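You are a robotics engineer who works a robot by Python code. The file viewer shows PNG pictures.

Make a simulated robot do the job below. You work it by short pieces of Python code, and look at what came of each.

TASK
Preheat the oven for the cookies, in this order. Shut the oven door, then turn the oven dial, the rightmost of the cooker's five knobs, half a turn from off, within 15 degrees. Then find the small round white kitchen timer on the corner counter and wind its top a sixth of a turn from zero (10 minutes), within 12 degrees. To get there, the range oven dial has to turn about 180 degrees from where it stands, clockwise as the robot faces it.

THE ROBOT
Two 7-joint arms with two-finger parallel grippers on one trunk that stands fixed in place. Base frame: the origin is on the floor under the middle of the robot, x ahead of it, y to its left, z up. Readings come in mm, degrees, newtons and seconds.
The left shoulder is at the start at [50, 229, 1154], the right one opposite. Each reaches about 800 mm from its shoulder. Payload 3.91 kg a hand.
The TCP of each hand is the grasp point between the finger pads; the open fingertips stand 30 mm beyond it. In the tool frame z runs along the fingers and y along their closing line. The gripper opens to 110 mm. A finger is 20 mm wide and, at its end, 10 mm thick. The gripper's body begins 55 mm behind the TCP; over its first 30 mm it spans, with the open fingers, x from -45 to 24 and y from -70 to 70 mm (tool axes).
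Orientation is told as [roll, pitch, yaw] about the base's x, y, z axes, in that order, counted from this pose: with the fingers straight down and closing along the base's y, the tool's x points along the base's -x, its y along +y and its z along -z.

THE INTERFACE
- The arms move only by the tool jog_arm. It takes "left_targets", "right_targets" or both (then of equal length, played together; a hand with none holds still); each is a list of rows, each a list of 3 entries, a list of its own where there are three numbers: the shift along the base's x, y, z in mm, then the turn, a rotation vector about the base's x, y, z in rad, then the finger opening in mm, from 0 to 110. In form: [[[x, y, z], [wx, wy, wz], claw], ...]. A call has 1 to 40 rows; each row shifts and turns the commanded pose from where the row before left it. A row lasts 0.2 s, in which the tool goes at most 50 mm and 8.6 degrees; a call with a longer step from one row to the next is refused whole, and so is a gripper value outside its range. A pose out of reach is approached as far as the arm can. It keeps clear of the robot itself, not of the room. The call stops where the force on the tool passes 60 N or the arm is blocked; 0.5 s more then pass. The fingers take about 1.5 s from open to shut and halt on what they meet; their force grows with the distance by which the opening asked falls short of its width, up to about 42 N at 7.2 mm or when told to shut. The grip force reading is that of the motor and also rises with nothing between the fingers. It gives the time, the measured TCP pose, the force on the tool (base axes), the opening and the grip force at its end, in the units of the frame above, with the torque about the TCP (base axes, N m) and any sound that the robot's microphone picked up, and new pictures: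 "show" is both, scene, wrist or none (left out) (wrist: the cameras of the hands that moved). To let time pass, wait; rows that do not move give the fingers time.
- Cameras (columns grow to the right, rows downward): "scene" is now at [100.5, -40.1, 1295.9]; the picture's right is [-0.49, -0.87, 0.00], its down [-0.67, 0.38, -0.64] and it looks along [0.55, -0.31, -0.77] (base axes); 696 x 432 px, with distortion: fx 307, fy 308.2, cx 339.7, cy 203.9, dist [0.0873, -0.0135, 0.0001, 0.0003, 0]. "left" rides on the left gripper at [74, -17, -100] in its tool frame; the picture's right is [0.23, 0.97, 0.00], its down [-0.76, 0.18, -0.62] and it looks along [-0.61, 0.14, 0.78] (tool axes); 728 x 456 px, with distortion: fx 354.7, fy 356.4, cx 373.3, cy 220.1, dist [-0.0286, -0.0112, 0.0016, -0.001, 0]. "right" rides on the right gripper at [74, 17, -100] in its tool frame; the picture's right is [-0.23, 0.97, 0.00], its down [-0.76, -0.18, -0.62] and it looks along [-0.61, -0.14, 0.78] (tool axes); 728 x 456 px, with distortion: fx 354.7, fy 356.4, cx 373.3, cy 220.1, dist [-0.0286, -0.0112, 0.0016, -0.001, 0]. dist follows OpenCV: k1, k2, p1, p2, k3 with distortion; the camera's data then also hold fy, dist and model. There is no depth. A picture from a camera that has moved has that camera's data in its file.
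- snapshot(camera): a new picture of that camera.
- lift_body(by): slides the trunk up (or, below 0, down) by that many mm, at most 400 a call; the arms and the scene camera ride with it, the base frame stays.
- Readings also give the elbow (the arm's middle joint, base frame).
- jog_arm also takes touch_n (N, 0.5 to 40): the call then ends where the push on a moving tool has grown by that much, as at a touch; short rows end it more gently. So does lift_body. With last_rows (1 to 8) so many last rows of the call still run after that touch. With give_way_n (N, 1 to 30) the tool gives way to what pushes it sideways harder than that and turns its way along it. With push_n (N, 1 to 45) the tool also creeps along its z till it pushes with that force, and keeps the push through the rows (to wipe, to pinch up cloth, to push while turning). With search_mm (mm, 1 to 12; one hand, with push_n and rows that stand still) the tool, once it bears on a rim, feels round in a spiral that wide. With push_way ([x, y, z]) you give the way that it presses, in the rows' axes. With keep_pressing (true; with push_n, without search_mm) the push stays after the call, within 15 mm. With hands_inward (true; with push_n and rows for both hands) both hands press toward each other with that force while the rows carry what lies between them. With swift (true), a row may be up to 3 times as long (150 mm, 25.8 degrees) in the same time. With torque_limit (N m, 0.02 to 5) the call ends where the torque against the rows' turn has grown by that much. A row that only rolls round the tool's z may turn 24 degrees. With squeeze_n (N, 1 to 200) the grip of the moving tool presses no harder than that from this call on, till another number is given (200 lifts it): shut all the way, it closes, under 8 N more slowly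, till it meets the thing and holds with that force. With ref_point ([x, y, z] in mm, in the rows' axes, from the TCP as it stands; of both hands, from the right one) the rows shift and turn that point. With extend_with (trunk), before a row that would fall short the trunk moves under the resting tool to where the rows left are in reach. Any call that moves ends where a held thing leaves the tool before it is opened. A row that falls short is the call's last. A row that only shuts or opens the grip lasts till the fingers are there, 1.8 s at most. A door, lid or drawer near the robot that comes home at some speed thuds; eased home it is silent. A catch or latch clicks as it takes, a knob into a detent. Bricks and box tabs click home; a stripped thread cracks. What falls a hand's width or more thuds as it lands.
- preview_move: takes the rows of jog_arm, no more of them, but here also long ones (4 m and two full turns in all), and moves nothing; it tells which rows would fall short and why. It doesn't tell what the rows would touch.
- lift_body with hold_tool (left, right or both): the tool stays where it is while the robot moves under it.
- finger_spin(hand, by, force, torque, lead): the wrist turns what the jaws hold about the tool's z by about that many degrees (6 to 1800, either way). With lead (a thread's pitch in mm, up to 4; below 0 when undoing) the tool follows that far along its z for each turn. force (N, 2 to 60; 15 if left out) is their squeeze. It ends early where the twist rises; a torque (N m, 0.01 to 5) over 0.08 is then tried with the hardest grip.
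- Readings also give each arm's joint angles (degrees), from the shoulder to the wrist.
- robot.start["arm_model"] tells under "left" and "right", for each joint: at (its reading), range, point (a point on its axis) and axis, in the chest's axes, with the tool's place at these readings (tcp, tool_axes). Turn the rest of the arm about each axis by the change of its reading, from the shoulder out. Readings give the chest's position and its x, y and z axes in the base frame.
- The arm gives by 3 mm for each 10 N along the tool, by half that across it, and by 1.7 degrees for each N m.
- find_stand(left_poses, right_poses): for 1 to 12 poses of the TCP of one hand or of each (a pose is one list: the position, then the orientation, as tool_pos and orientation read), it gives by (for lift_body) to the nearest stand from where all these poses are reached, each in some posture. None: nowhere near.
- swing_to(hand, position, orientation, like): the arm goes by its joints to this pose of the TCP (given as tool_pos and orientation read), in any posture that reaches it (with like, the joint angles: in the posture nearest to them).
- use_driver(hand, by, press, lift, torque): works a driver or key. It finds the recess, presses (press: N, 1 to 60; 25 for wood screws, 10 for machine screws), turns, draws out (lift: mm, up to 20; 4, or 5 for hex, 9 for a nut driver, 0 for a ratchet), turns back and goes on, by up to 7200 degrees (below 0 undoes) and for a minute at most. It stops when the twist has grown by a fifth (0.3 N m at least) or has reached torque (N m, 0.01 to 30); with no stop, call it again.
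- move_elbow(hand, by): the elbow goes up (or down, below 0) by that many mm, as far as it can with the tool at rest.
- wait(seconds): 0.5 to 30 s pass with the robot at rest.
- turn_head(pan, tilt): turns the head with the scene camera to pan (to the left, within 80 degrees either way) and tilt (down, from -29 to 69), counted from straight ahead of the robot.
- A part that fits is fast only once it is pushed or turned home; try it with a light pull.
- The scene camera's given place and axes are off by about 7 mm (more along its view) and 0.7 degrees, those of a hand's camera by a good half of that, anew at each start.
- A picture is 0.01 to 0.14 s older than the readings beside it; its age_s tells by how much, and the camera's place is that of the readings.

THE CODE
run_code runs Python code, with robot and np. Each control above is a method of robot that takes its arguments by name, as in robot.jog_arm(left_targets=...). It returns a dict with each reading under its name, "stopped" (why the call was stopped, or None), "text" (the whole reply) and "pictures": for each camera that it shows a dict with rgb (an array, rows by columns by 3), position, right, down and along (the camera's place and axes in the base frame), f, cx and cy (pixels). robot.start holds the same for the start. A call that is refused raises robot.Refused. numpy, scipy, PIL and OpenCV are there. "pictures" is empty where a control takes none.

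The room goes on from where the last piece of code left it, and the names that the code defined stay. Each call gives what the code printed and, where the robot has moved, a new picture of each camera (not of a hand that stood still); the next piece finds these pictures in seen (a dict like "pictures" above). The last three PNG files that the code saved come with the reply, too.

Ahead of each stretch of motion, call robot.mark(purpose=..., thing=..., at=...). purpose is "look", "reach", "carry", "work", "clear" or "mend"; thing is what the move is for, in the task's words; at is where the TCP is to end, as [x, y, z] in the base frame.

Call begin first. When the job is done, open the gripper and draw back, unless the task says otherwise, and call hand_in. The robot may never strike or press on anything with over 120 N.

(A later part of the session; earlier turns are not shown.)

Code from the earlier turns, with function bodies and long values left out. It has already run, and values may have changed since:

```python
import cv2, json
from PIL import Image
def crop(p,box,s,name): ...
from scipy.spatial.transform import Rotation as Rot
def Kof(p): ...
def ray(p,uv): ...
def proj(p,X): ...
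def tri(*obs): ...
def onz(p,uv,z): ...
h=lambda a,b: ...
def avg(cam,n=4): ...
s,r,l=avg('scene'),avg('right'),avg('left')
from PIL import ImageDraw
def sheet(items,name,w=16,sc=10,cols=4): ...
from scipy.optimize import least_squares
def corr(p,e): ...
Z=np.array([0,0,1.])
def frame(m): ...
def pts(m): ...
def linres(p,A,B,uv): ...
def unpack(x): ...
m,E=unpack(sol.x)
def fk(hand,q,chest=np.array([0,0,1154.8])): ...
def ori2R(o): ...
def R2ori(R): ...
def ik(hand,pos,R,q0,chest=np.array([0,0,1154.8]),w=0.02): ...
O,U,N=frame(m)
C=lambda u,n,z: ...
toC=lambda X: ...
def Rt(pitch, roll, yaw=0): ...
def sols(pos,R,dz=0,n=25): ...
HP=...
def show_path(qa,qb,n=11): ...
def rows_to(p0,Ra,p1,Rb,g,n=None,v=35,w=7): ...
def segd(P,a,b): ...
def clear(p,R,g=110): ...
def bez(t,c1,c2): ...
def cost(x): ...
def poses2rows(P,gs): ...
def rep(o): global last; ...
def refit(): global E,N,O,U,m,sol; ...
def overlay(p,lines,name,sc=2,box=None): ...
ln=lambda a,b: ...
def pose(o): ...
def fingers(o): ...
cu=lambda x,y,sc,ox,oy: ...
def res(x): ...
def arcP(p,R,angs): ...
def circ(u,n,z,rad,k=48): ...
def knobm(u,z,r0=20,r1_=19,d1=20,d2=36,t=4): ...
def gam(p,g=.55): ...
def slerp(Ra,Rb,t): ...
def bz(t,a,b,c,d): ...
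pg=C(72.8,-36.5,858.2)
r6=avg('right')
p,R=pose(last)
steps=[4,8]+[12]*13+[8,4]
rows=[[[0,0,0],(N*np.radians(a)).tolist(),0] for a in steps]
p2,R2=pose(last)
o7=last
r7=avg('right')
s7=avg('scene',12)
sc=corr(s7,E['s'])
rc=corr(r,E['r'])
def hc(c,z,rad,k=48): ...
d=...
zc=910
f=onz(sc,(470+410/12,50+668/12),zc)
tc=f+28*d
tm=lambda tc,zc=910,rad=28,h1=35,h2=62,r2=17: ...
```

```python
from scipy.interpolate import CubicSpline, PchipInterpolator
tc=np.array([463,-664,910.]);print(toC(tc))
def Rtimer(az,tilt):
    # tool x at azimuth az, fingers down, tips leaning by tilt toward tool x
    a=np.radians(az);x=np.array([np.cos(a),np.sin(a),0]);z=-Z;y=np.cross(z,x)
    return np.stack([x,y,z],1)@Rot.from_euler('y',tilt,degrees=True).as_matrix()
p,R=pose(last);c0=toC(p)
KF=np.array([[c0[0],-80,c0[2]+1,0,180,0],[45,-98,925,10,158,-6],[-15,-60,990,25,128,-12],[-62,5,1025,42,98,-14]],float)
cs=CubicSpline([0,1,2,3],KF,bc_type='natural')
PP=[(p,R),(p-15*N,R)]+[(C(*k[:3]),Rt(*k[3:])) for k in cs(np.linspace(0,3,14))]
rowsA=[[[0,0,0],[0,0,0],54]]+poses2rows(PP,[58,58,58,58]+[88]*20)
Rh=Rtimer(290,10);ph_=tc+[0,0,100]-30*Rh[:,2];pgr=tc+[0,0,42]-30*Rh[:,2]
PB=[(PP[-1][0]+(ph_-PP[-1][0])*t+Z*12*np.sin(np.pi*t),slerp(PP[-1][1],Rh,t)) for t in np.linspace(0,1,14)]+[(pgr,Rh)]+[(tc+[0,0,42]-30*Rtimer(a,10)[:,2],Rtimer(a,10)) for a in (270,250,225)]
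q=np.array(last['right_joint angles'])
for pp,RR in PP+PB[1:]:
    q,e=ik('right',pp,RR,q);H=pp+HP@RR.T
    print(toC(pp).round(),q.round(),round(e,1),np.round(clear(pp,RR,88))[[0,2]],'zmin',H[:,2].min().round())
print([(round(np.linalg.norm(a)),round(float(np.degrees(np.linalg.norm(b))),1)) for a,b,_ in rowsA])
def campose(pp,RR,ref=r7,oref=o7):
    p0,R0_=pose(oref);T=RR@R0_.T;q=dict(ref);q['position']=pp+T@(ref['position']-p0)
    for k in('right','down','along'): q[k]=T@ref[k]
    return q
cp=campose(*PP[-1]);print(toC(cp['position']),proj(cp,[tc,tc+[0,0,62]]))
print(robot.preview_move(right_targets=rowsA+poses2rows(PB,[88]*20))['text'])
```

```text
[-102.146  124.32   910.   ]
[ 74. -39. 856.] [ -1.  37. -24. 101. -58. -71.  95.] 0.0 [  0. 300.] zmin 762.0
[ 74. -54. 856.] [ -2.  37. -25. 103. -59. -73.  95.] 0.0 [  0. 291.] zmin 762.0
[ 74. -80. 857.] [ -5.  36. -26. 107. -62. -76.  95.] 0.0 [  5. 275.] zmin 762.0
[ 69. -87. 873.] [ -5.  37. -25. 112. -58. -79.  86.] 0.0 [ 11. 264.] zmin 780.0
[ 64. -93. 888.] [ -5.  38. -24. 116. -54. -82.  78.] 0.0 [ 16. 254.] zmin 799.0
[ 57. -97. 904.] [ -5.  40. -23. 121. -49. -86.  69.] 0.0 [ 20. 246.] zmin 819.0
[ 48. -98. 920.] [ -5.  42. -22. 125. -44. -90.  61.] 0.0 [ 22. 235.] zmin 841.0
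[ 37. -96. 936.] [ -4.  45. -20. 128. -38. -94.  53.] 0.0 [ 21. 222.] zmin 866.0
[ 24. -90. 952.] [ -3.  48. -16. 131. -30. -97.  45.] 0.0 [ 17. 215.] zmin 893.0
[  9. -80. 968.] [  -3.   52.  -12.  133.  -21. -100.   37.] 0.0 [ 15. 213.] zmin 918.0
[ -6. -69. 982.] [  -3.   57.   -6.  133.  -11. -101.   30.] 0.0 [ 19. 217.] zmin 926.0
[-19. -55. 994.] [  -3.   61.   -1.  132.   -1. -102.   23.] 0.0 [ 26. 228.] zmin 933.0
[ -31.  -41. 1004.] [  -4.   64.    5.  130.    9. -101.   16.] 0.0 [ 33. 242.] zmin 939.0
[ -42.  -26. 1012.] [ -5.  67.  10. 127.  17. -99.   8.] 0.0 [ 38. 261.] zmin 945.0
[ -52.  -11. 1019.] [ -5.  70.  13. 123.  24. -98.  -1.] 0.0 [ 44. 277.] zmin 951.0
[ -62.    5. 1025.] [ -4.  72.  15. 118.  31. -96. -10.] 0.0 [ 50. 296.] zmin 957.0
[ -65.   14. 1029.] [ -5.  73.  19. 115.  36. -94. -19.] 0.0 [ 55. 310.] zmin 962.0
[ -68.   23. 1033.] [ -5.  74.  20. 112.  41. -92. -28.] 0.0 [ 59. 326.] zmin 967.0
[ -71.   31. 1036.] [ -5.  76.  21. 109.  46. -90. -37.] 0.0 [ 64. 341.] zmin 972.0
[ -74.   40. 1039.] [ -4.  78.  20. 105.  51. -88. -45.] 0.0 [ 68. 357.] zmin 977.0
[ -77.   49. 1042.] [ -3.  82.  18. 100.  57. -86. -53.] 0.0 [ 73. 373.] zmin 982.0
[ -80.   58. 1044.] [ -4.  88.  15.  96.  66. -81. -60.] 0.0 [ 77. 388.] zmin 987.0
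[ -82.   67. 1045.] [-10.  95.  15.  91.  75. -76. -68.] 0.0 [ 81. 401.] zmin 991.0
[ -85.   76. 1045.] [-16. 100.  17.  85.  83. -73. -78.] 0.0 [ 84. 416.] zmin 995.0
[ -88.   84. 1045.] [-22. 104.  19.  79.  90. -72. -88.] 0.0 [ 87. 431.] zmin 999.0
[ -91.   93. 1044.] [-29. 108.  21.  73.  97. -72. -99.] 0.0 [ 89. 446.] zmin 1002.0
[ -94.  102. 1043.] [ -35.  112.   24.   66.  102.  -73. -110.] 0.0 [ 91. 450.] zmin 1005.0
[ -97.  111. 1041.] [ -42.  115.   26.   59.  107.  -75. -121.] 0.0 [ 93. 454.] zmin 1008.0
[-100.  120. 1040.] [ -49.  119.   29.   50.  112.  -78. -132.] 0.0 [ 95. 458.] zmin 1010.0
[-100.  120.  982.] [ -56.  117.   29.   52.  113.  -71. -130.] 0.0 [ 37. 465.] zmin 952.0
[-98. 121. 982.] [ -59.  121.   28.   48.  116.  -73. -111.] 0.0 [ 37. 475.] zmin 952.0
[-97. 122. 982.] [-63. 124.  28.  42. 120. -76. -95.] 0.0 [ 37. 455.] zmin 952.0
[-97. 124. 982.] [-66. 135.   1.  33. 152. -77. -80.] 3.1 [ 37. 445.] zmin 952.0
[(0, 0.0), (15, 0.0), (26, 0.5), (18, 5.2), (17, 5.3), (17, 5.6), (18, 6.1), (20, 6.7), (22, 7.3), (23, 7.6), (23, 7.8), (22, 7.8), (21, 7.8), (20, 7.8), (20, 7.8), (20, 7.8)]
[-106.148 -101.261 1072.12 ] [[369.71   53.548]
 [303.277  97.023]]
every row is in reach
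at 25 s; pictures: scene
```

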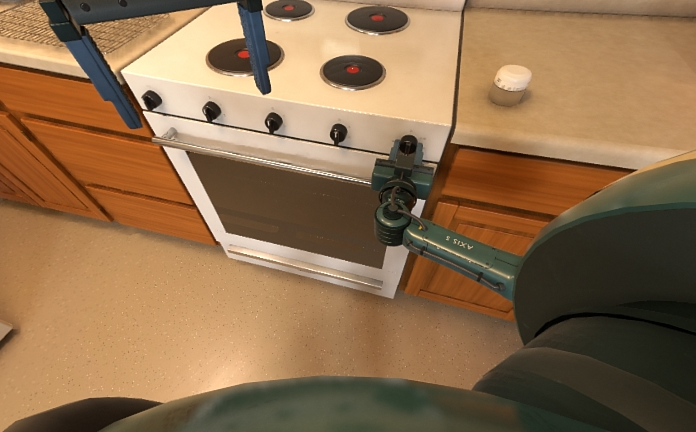

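```python
KF[1,2]=930;KF[2,2]=997;KF[3,2]=1030
cs=CubicSpline([0,1,2,3],KF,bc_type='natural')
PP=[(p,R),(p-15*N,R)]+[(C(*k[:3]),Rt(*k[3:])) for k in cs(np.linspace(0,3,14))]
rowsA=poses2rows(PP,[58,58,58,58]+[88]*20)
robot.mark(purpose='clear',thing='oven dial',at=p.round().tolist())
o=robot.jog_arm(right_targets=[[[0,0,0],[0,0,0],58]]);print(o['right_gripper_width'],o['stopped'])
if o['right_gripper_width']>50:
    robot.mark(purpose='reach',thing='kitchen timer',at=pgr.round().tolist())
    rep(robot.jog_arm(right_targets=rowsA))
    o8=last;r8=avg('right',8);s8=avg('scene',8)
    uv=proj(r8,tc+[0,0,35])[0].astype(int)
    crop(r8,(uv[0]-80,max(0,uv[1]-70),uv[0]+80,uv[1]+70),7,'a.png')
    Image.open('a.png').rotate(-120,expand=False).save('a.png')
    crop(s8,(310,105,450,205),8,'b.png')
```

```text
57.7 None
stopped: None
clock: 29.2
right_tool_pos: [408.5, -550.5, 1032.5]
right_orientation: [-47.7, -6.5, 26.0]
right_contact_force: [0.1, 0.0, 0.6]
right_ft_torque: [0.0, 0.0, 0.02]
right_gripper_width: 87.6
right_grip_force: 0.1
right_joint angles: [-2.3, 71.2, 15.8, 118.2, 31.2, -97.2, -12.0]
right_elbow: [65.0, -525.2, 1058.1]
right joints allow a turn about the tool's z of: [300.0, -170.0]
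trunk travel left (down, up): [-374.0, 129.0]
chest position: [0.1, 0.4, 1154.4]
chest axes: [[1.0, 0.0, 0.0], [0.0, 1.0, 0.0], [0.0, 0.0, 1.0]]
head pan, tilt: [-29.4, 50.5]
at 29 s; pictures: scene, right, a.png, b.png
```

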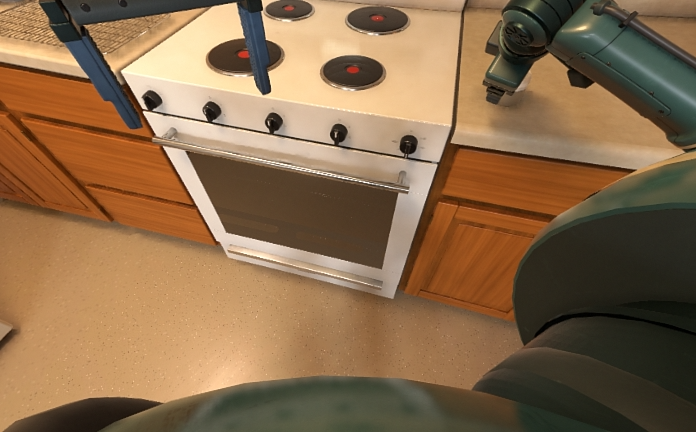

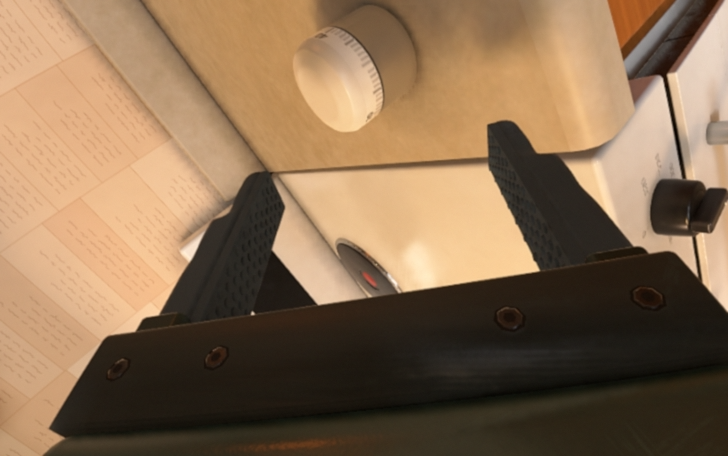

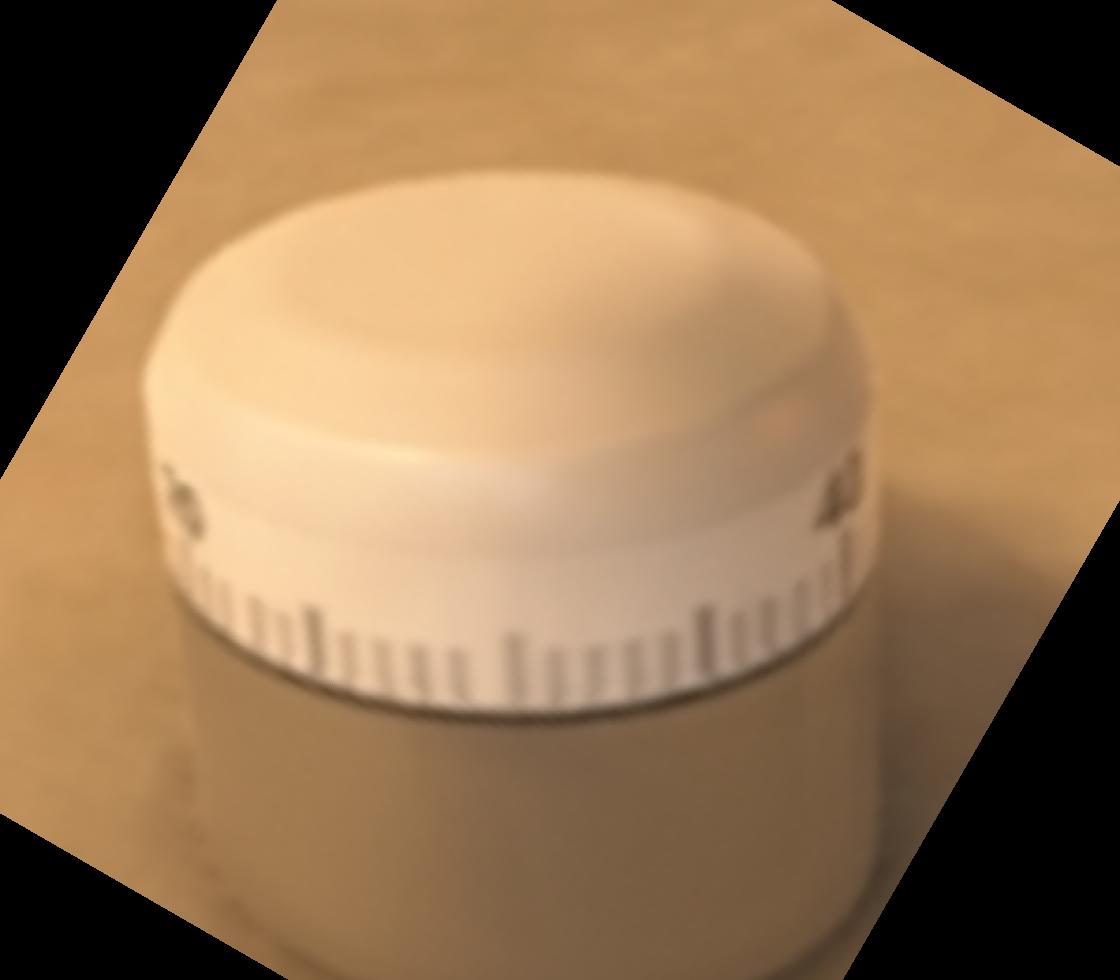

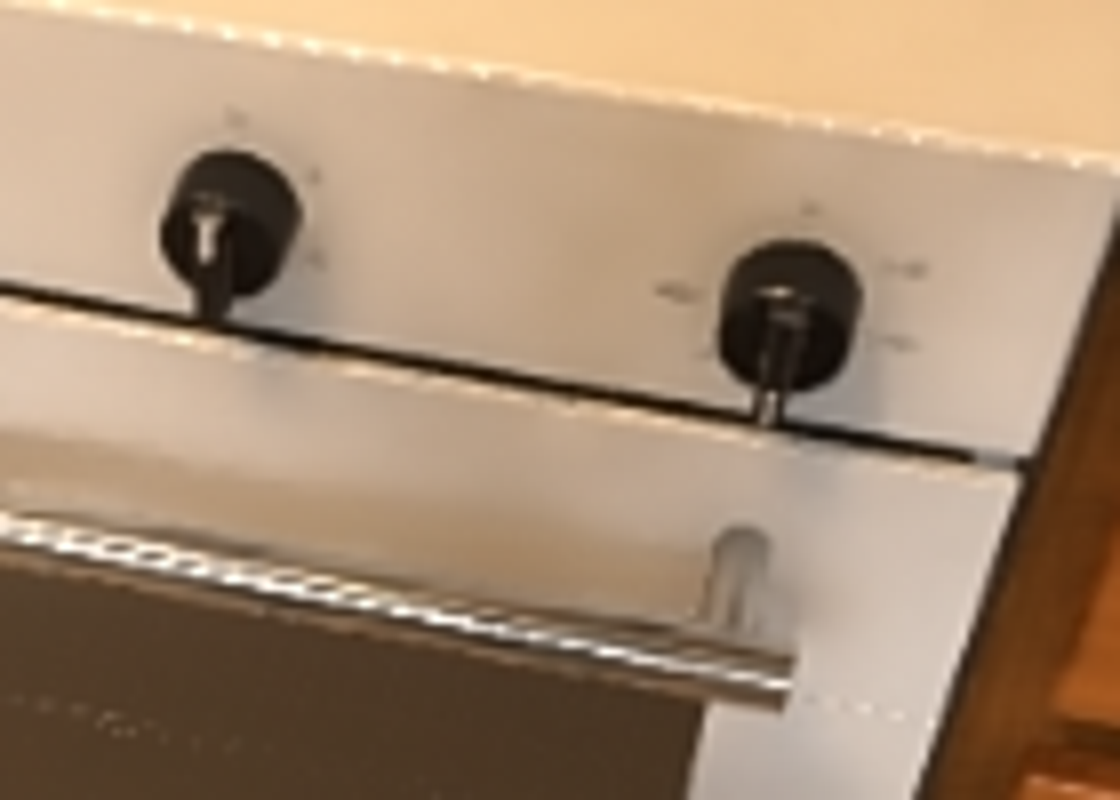

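```python
def virt(p,target,f=2400,W=900,H=900,up=Z):
    a=target-p['position'];a/=np.linalg.norm(a);rr=np.cross(a,up);rr/=np.linalg.norm(rr);dn=np.cross(a,rr)
    uu,vv=np.meshgrid(np.arange(W),np.arange(H));D=((uu-W/2)/f)[...,None]*rr+((vv-H/2)/f)[...,None]*dn+a
    x=D@p['right']/(D@p['along']);y=D@p['down']/(D@p['along']);k1,k2,p1,p2,k3=p['dist'];r2_=x*x+y*y;g=1+k1*r2_+k2*r2_**2
    mx=(x*g+2*p1*x*y+p2*(r2_+2*x*x))*p['f']+p['cx'];my=(y*g+p1*(r2_+2*y*y)+2*p2*x*y)*p['fy']+p['cy']
    return dict(rgb=cv2.remap(p['rgb'],mx.astype(np.float32),my.astype(np.float32),cv2.INTER_CUBIC),position=p['position'],right=rr,down=dn,along=a,f=f,fy=f,cx=W/2,cy=H/2,dist=np.zeros(5))
v8=virt(corr(r8,E['r']),tc+[0,0,32]);vs=virt(sc,tc+[0,0,32],7000)
tm=lambda tc,zc=910,rad=32,h1=35,h2=62,r2=19:[hc(tc,zc,rad),hc(tc,zc+h1,rad),hc(tc,zc+h2,r2)]
overlay(v8,tm(tc),'a.png',1);overlay(vs,tm(tc),'b.png',1)
p,R=pose(last)
for az in (305,315,325,340):
    Rh=Rtimer(az,0);ph_=tc+[0,0,125];pgr=tc+[0,0,70]
    PB=[(p+(ph_-p)*t+Z*12*np.sin(np.pi*t),slerp(R,Rh,t)) for t in np.linspace(0,1,18)]+[(pgr,Rh)]+[(pgr,Rtimer(az-a,0)) for a in (20,40,65)]
    print(az,robot.preview_move(right_targets=poses2rows(PB,[88]*30))['text'])
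```

```text
305 every row is in reach
315 every row is in reach
325 right hand would fall short: row 17, 18 (row 17: joint 1, 7 at its end (1 is at the shoulder); short by 5.0 mm and 4.0 degrees; another posture of the arm reaches the last pose; with extend_with the robot looks for a place from which the rows are in reach)
340 right hand would fall short: row 16, 17, 18, 19 (row 16: joint 7 at its end (1 is at the shoulder); short by 6.0 mm and 7.0 degrees; another posture of the arm reaches the last pose; with extend_with the robot looks for a place from which the rows are in reach)
at 29 s; pictures: scene, a.png, b.png
```

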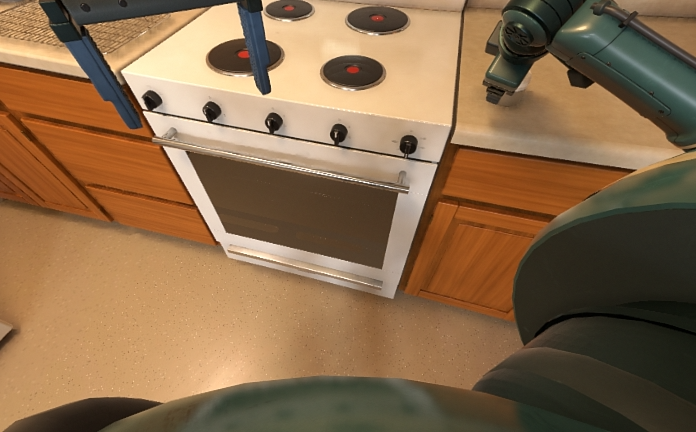

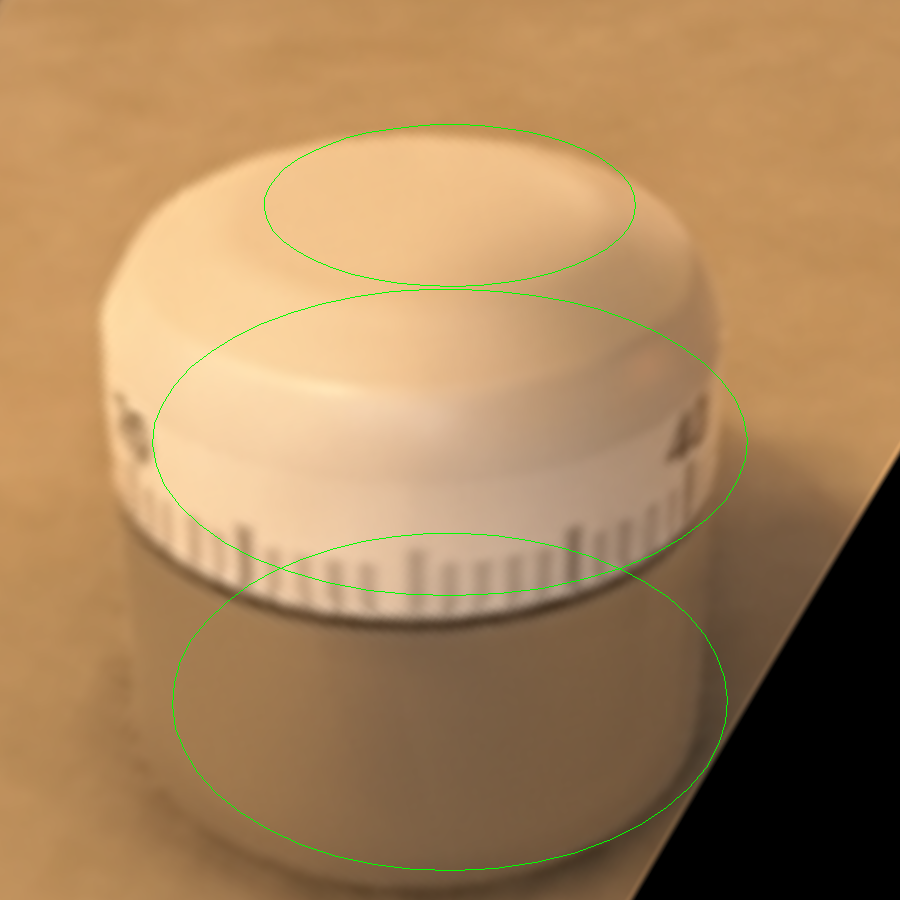

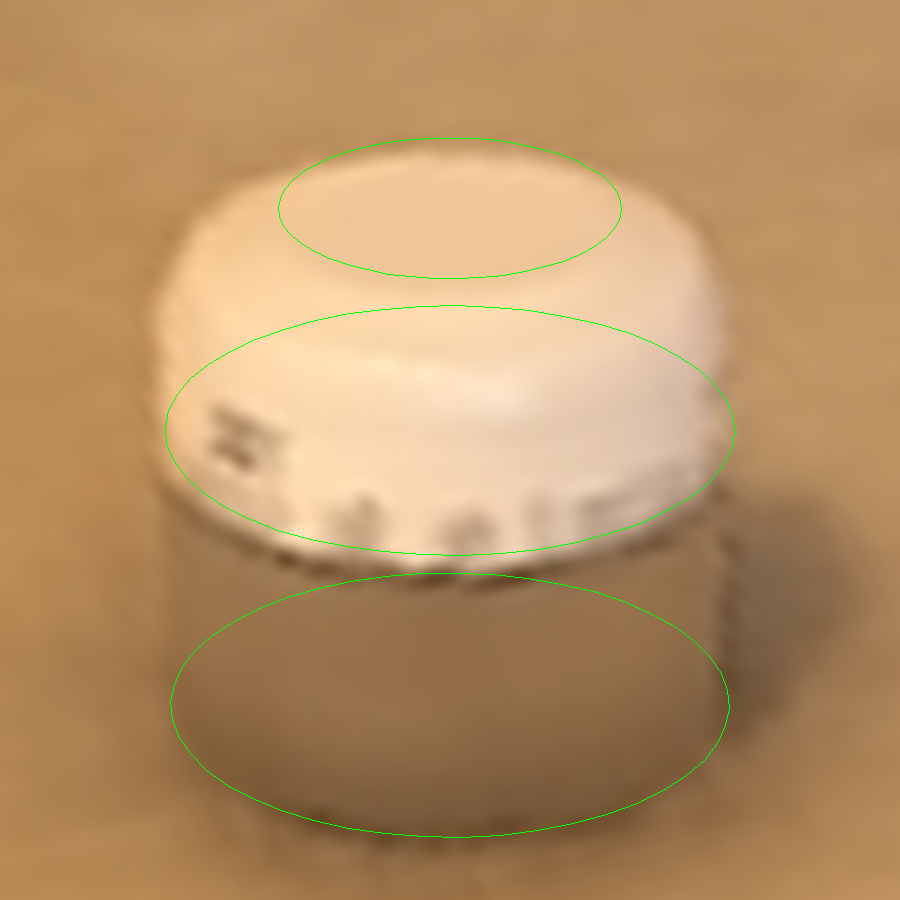

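```python
tc=np.array([465.8,-661.2,910.]);p,R=pose(last)
Rh=Rtimer(312,0);ph_=tc+[0,0,108];pgr=tc+[0,0,67]
n=15
PB=[(bz(t,p,p+(ph_-p)*.35+Z*22,ph_+Z*35-(ph_-p)*.05,ph_),slerp(R,Rh,t)) for t in np.linspace(0,1,n+1)]
for pp,RR in PB:
    T=pp+np.array([[0,50,30],[0,-50,30]])@RR.T;print(pp.round(),T[:,2].round(),np.linalg.norm(T[:,:2]-tc[:2],axis=1).round())
rowsB=poses2rows(PB,[88]*30);print(np.degrees(np.linalg.norm(rowsB[0][1])))
pv=robot.preview_move(right_targets=poses2rows(PB+[(pgr,Rh)]+[(pgr,Rtimer(312-a,0)) for a in (20,40,65)],[88]*30))['text'];print(pv)
if pv.startswith('every'):
    robot.mark(purpose='reach',thing='kitchen timer',at=pgr.round().tolist())
    rep(robot.jog_arm(right_targets=rowsB))
    o9=last;r9=avg('right',8);s9=avg('scene',8)
    tm=lambda tc,zc=910,rad=32.5,h1=32,h2=60,r2=19:[hc(tc,zc,rad),hc(tc,zc+h1,rad),hc(tc,zc+h2,r2)]
    v9=virt(corr(r9,E['r']),tc+[0,0,40],1700);overlay(v9,tm(tc),'a.png',1)
```

```text
[ 408. -550. 1032.] [ 976. 1049.] [136.  69.]
[ 413. -559. 1036.] [ 979. 1050.] [129.  59.]
[ 417. -567. 1039.] [ 982. 1051.] [121.  51.]
[ 422. -576. 1041.] [ 986. 1051.] [113.  45.]
[ 427. -586. 1043.] [ 989. 1050.] [103.  42.]
[ 432. -595. 1044.] [ 991. 1048.] [93. 41.]
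[ 437. -605. 1045.] [ 994. 1045.] [84. 42.]
[ 441. -614. 1045.] [ 996. 1042.] [74. 44.]
[ 446. -623. 1045.] [ 998. 1037.] [65. 47.]
[ 450. -631. 1043.] [ 999. 1032.] [58. 50.]
[ 454. -639. 1041.] [ 999. 1027.] [52. 52.]
[ 458. -645. 1039.] [ 999. 1020.] [48. 53.]
[ 461. -651. 1035.] [ 998. 1013.] [46. 54.]
[ 463. -656. 1030.] [ 995. 1005.] [47. 53.]
[ 465. -659. 1025.] [992. 997.] [48. 52.]
[ 466. -661. 1018.] [988. 988.] [50. 50.]
7.721505280619516
every row is in reach
stopped: None
clock: 32.6
right_tool_pos: [465.6, -661.0, 1018.2]
right_orientation: [-0.1, 0.2, 131.9]
right_contact_force: [-0.3, 0.1, -0.4]
right_ft_torque: [-0.05, -0.02, 0.0]
right_gripper_width: 87.6
right_grip_force: 0.0
right_joint angles: [-65.2, 124.9, 32.2, 29.1, 129.1, -85.6, -166.6]
right_elbow: [226.5, -476.0, 1219.6]
right joints allow a turn about the tool's z of: [340.0, 0.0]
trunk travel left (down, up): [-374.0, 129.0]
chest position: [0.3, 0.4, 1154.4]
chest axes: [[1.0, 0.0, -0.0003], [0.0, 1.0, 0.0], [0.0003, 0.0, 1.0]]
head pan, tilt: [-29.4, 50.5]
at 33 s; pictures: scene, right, a.png
```

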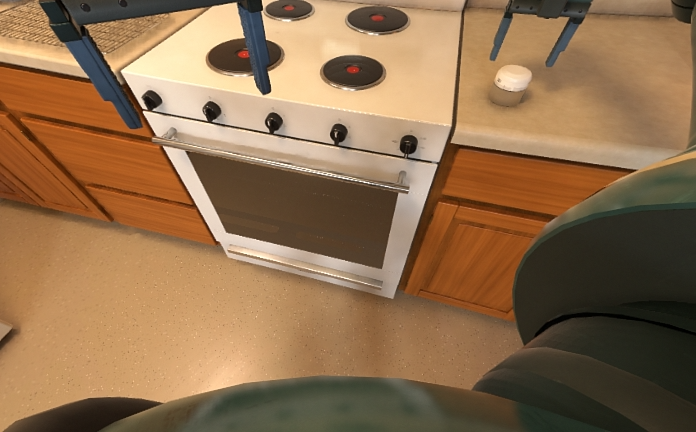

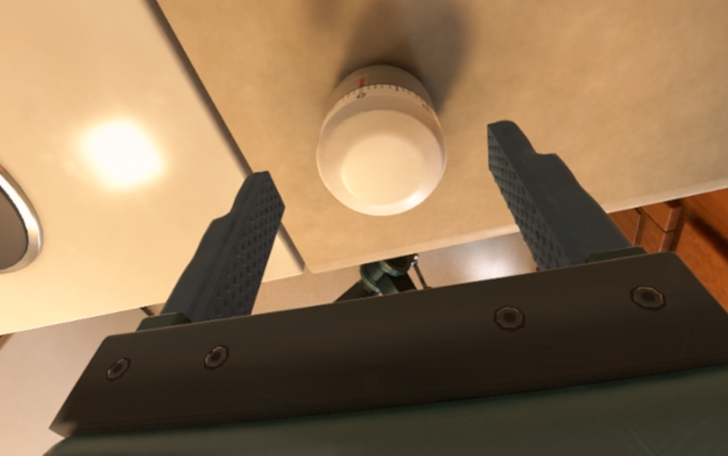

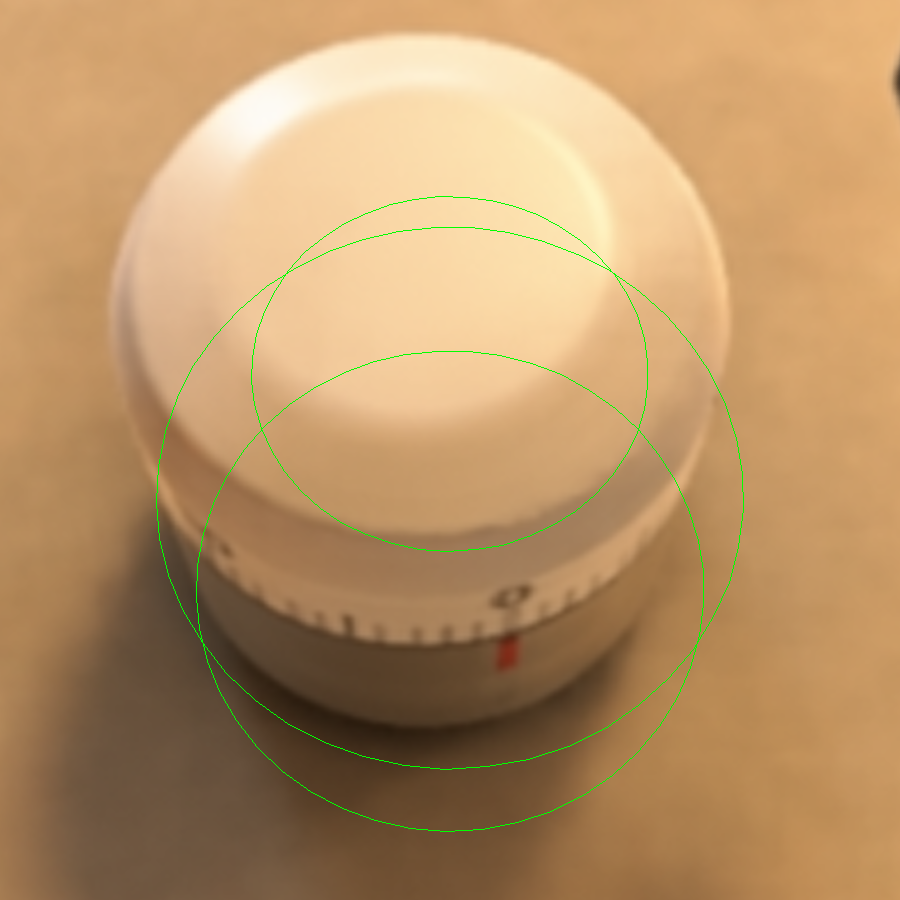

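```python
seam8=[(126,515),(200,580),(300,614),(410,626),(520,615),(620,583),(690,535)]
seam9=[(200,560),(260,608),(340,638),(420,646),(510,636),(600,592),(660,535)]
sil=[(v8,(114,470)),(v8,(717,470)),(v8,(104,360)),(v8,(722,360)),(v9,(124,400)),(v9,(718,400))]
def axd(p,uv,c):
    o,d=ray(p,uv);e=c-o[:2];return abs(e[0]*d[1]-e[1]*d[0])/np.hypot(d[0],d[1])
def tres(x):
    c=x[:2];out=[np.linalg.norm(onz(v,uv,x[2])[:2]-c)-x[3] for v,L in((v8,seam8),(v9,seam9)) for uv in L]
    out+=[axd(v,uv,c)-x[3] for v,uv in sil]
    out+=[np.linalg.norm(onz(v9,uv,x[4])[:2]-c)-x[3] for uv in[(420,728),(300,700),(540,700)]]
    out+=[np.linalg.norm(onz(v8,(410,890),x[4])[:2]-c)-x[3]]
    out+=list(onz(v9,(418,255),x[5])[:2]-c)+[np.linalg.norm(onz(v8,(410,136),x[5])[:2]-c)-18.5]
    return np.array(out)
so=least_squares(tres,[458,-653,948,31,916,975]);print(so.x,so.fun.round(1))
tc=np.r_[so.x[:2],so.x[4]];zs,rt,ztop=so.x[2],so.x[3],so.x[5]
tm=lambda tc:[hc(tc,tc[2],rt),hc(tc,zs,rt),hc(tc,zs+15,rt),hc(tc,ztop,18.5)]
overlay(v9,tm(tc),'a.png',1);overlay(v8,tm(tc),'b.png',1)
def unwrap(p,c,a0,a1,name,z0=-14,z1=20,k=8):
    az=np.radians(np.arange(a0,a1,1/k));zz=zs+np.arange(z1,z0,-rt*np.pi/180/k)
    A,ZZ=np.meshgrid(az,zz);X=np.stack([c[0]+rt*np.cos(A),c[1]+rt*np.sin(A),ZZ],-1).reshape(-1,3)
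    uv=proj(p,X).reshape(*A.shape,2).astype(np.float32);im=Image.fromarray(cv2.remap(gam(p,.75)['rgb'],uv[...,0],uv[...,1],cv2.INTER_CUBIC));d=ImageDraw.Draw(im)
    for a in range(a0,a1,10): d.line([((a-a0)*k,0),((a-a0)*k,12)],fill=(0,0,255));d.text(((a-a0)*k+2,12),str(a),fill=(0,0,255))
    im.save(name)
unwrap(corr(r9,E['r']),tc,220,380,'c.png')
```

```text
[ 458.251 -654.475  947.959   31.134  915.633  975.28 ] [-0.  -0.1 -0.2 -0.  -0.   0.1  0.4  0.2  0.1 -0.2 -0.4 -0.   0.1  0.3
 -0.1  0.2 -0.1 -0.  -0.4  0.4 -0.3  0.1 -0.3  0.1  0.4 -0.3  0.1]
at 33 s; pictures: a.png, b.png, c.png
```

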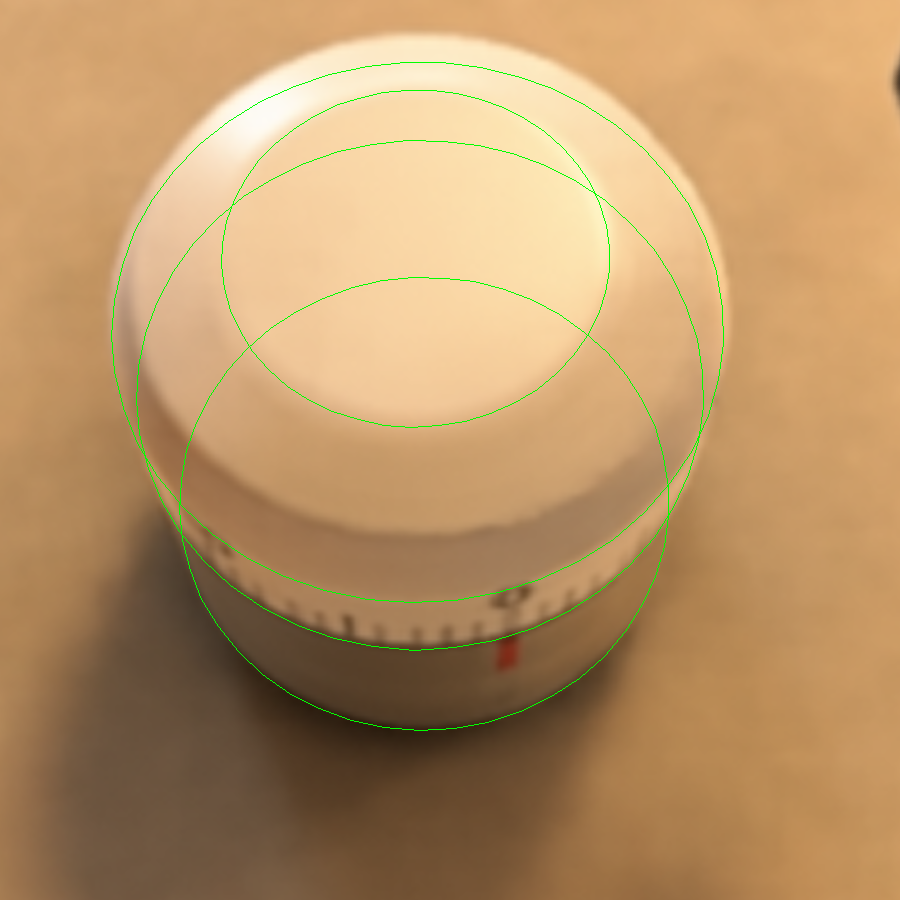

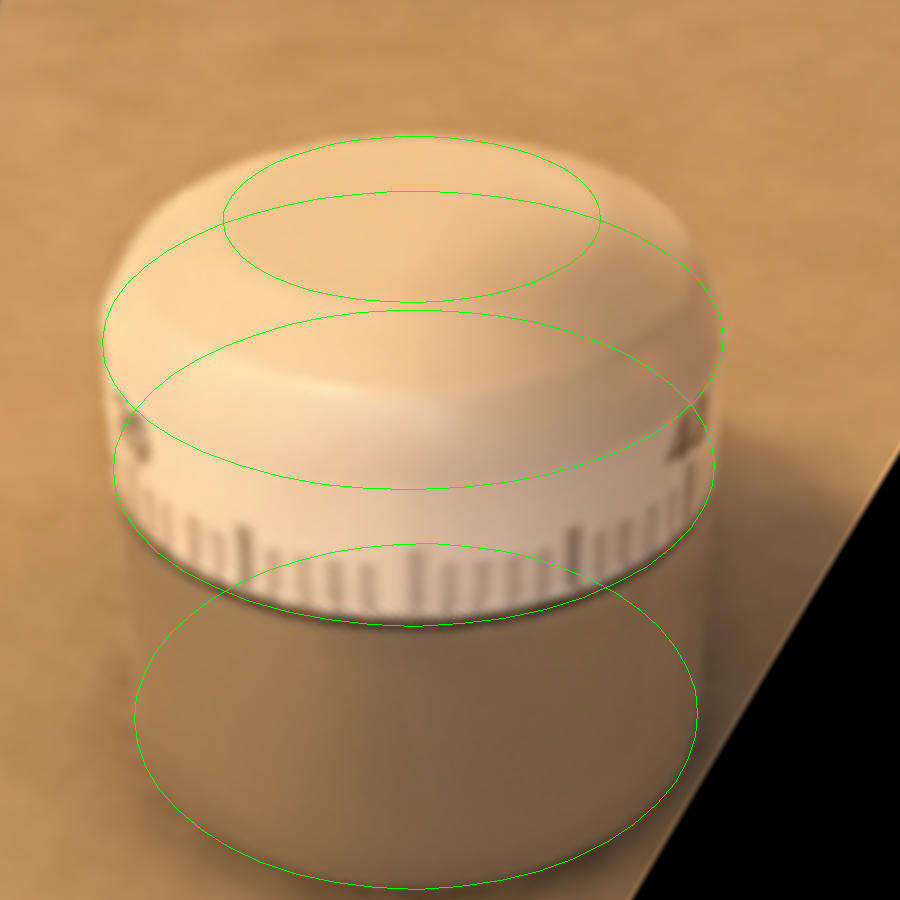

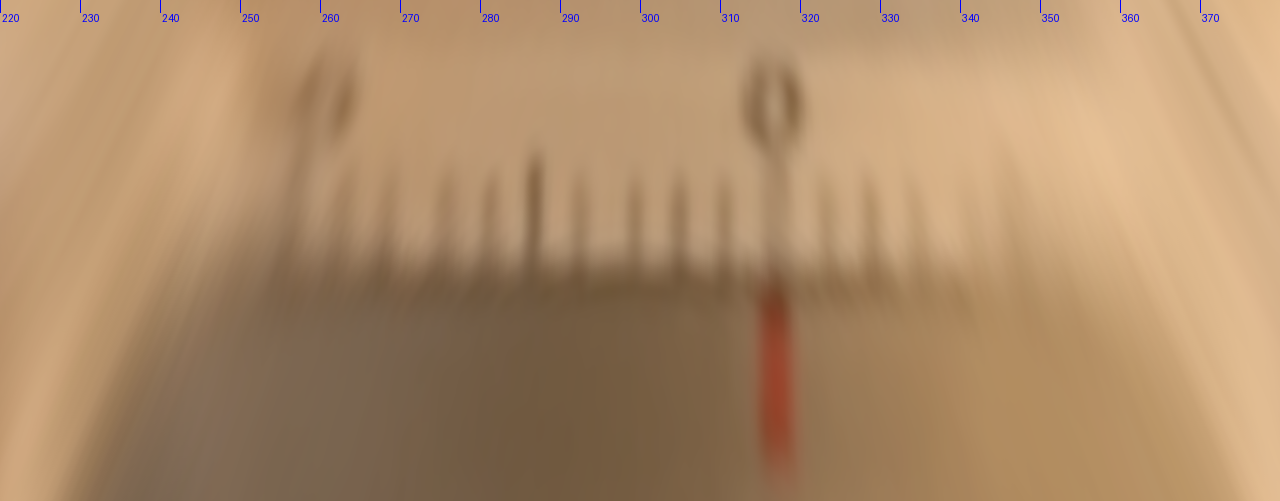

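```python
p,R=pose(last);pgr=np.array([tc[0],tc[1],982.0]);Rg=Rtimer(316,0)
PB=[(p+(pgr-p)*np.array([min(1,t*1.5),min(1,t*1.5),t]),slerp(R,Rg,t)) for t in (0,.2,.5,.78,.94,1)]
rows=poses2rows(PB,[84,80,76,76,76])
pv=robot.preview_move(right_targets=rows+[[[0,0,0],[0,0,-.2],76]]*6)['text'];print(pv)
if pv.startswith('every'):
    robot.mark(purpose='reach',thing='kitchen timer',at=pgr.round().tolist())
    rep(robot.jog_arm(right_targets=rows));p,R=pose(last)
    if np.linalg.norm((p-pgr)[:2])<2.5 and -2<p[2]-pgr[2]<3:
        rep(robot.jog_arm(right_targets=[[[0,0,0],[0,0,0],0]],squeeze_n=30))
    o10=last;r10=avg('right',8);s10=avg('scene',8)
    v10=virt(corr(r10,E['r']),tc+[0,0,40],1400);overlay(v10,tm(tc),'a.png',1);unwrap(corr(r10,E['r']),tc,220,380,'b.png')
    overlay(virt(corr(s10,E['s']),tc+[0,0,40],5000),[],'c.png',1)
```

```text
every row is in reach
stopped: None
clock: 34.0
right_tool_pos: [457.3, -655.2, 981.9]
right_orientation: [0.1, -0.2, 135.9]
right_contact_force: [-0.4, 0.7, 0.4]
right_ft_torque: [0.01, 0.01, -0.01]
right_gripper_width: 75.8
right_grip_force: 0.1
right_joint angles: [-64.7, 121.6, 31.8, 37.3, 127.1, -80.4, -167.3]
right_elbow: [214.8, -488.4, 1213.7]
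right joints allow a turn about the tool's z of: [340.0, 0.0]
trunk travel left (down, up): [-374.0, 129.0]
chest position: [-0.1, 0.4, 1154.4]
chest axes: [[1.0, 0.0, 0.0002], [0.0, 1.0, 0.0], [-0.0002, 0.0, 1.0]]
head pan, tilt: [-29.4, 50.5]
stopped: None
clock: 34.9
right_tool_pos: [457.5, -655.0, 982.0]
right_orientation: [0.1, -0.2, 135.9]
right_contact_force: [-0.6, -0.5, 0.1]
right_mean force: [0.31, -0.04, 0.23]
right_ft_torque: [0.01, 0.04, 0.0]
right_gripper_width: 60.8
right_grip_force: 28.2
right_joint angles: [-64.6, 121.5, 31.7, 37.4, 127.0, -80.4, -167.2]
right_elbow: [212.3, -484.0, 1215.8]
right joints allow a turn about the tool's z of: [340.0, 0.0]
trunk travel left (down, up): [-374.0, 129.0]
chest position: [0.1, 0.4, 1154.4]
chest axes: [[1.0, 0.0, 0.0], [0.0, 1.0, 0.0], [0.0, 0.0, 1.0]]
head pan, tilt: [-29.4, 50.5]
at 35 s; pictures: scene, right, a.png, b.png, c.png
```

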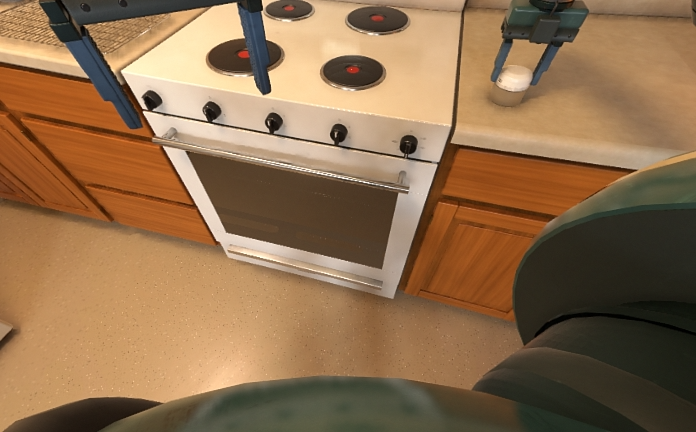

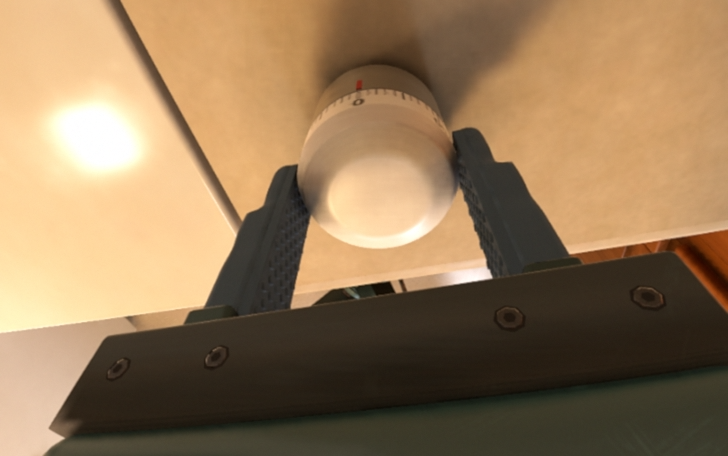

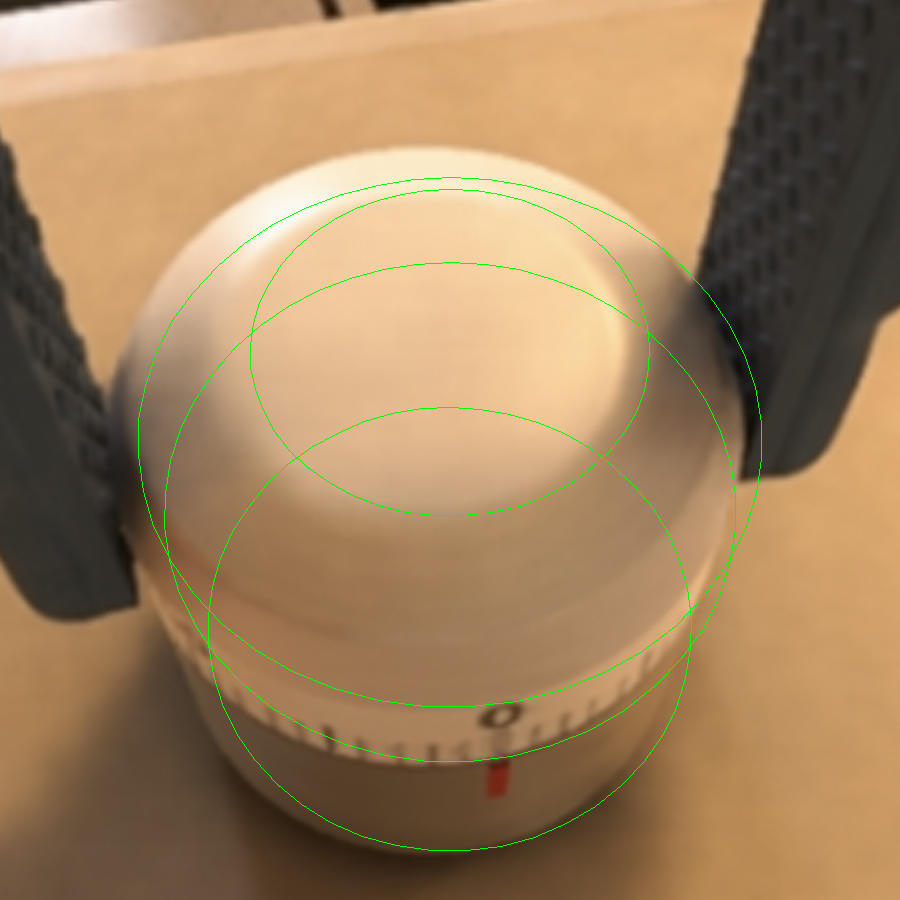

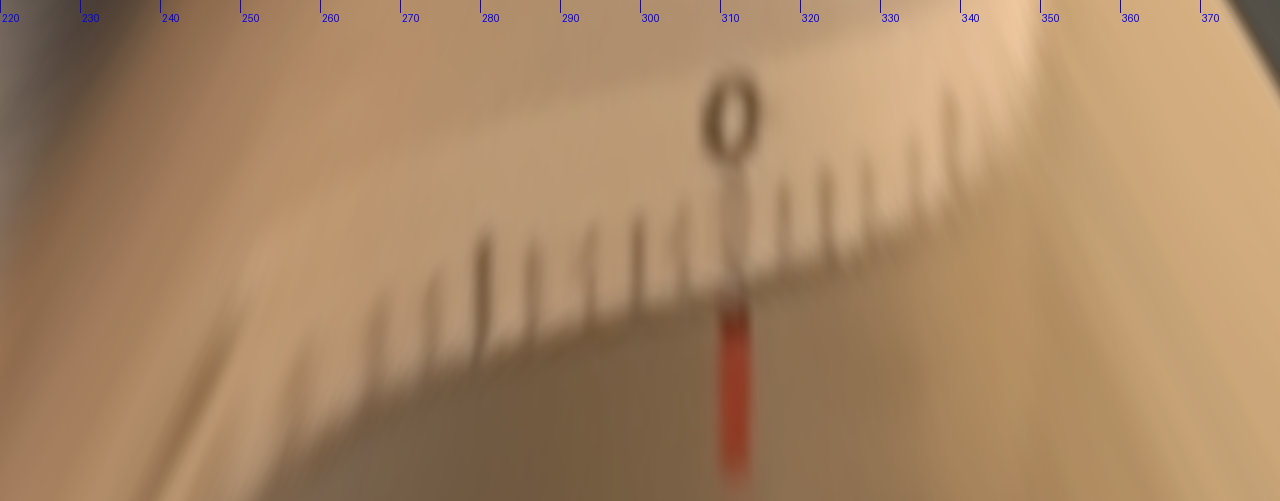

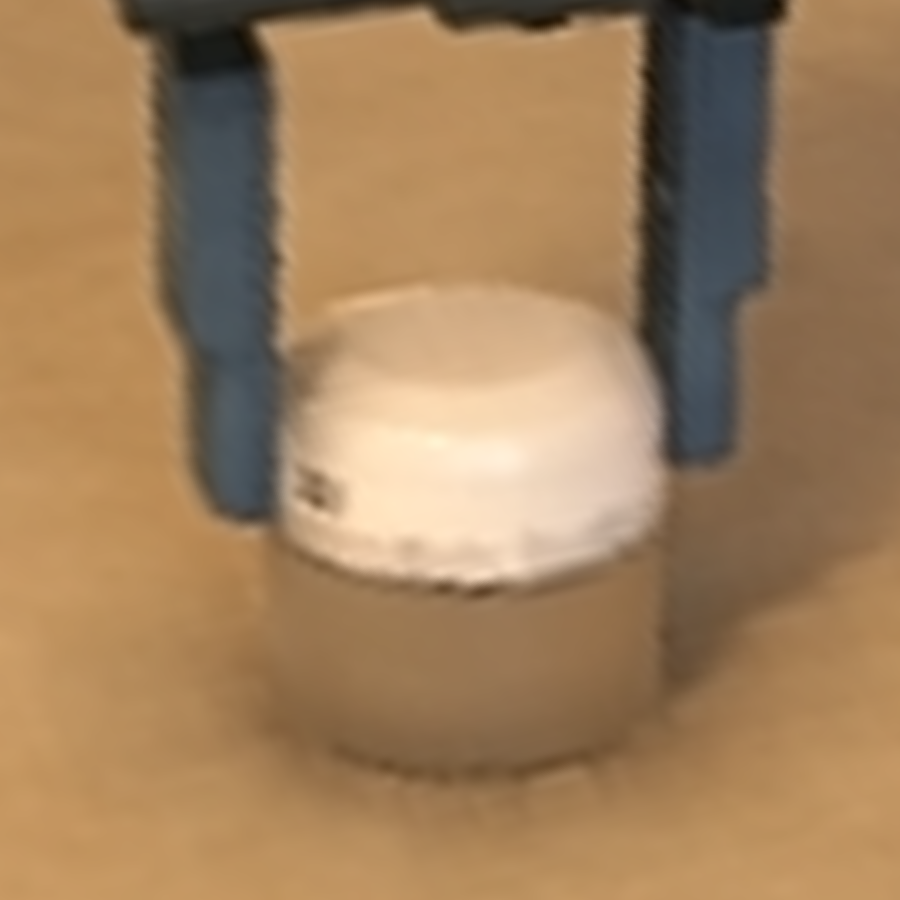

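```python
p,R=pose(last)
robot.mark(purpose='work',thing='kitchen timer',at=p.round().tolist())
rows=[[[0,0,0],[0,0,0],0]]*3+[[[0,0,0],[0,0,-np.radians(a)],0] for a in (3,6,6,6,3)]
rep(robot.jog_arm(right_targets=rows,push_n=12,torque_limit=0.4))
o11=last;r11=avg('right',8);s11=avg('scene',8)
def tcen(o):
    p,R=pose(o);return p+R@np.array([-0.3,0.9,30])
unwrap(corr(r10,E['r']),tcen(o10),200,360,'a.png');unwrap(corr(r11,E['r']),tcen(o11),200,360,'b.png')
overlay(virt(corr(s11,E['s']),tc+[0,0,40],5000),[],'c.png',1)
```

```text
stopped: None
clock: 36.8
right_tool_pos: [457.6, -654.9, 982.0]
right_orientation: [0.0, 0.1, 112.1]
right_contact_force: [-1.4, 0.3, 9.2]
right_ft_torque: [-0.21, 0.15, -0.01]
right_gripper_width: 60.9
right_grip_force: 27.5
right_joint angles: [-64.7, 121.9, 30.5, 37.0, 128.4, -79.9, -143.8]
right_elbow: [211.7, -485.9, 1216.1]
right joints allow a turn about the tool's z of: [320.0, -30.0]
trunk travel left (down, up): [-374.0, 129.0]
chest position: [-0.3, 1.1, 1154.7]
chest axes: [[1.0, -0.0001, 0.001], [0.0001, 1.0, -0.0012], [-0.001, 0.0012, 1.0]]
head pan, tilt: [-29.4, 50.5]
at 37 s; pictures: scene, right, a.png, b.png, c.png
```

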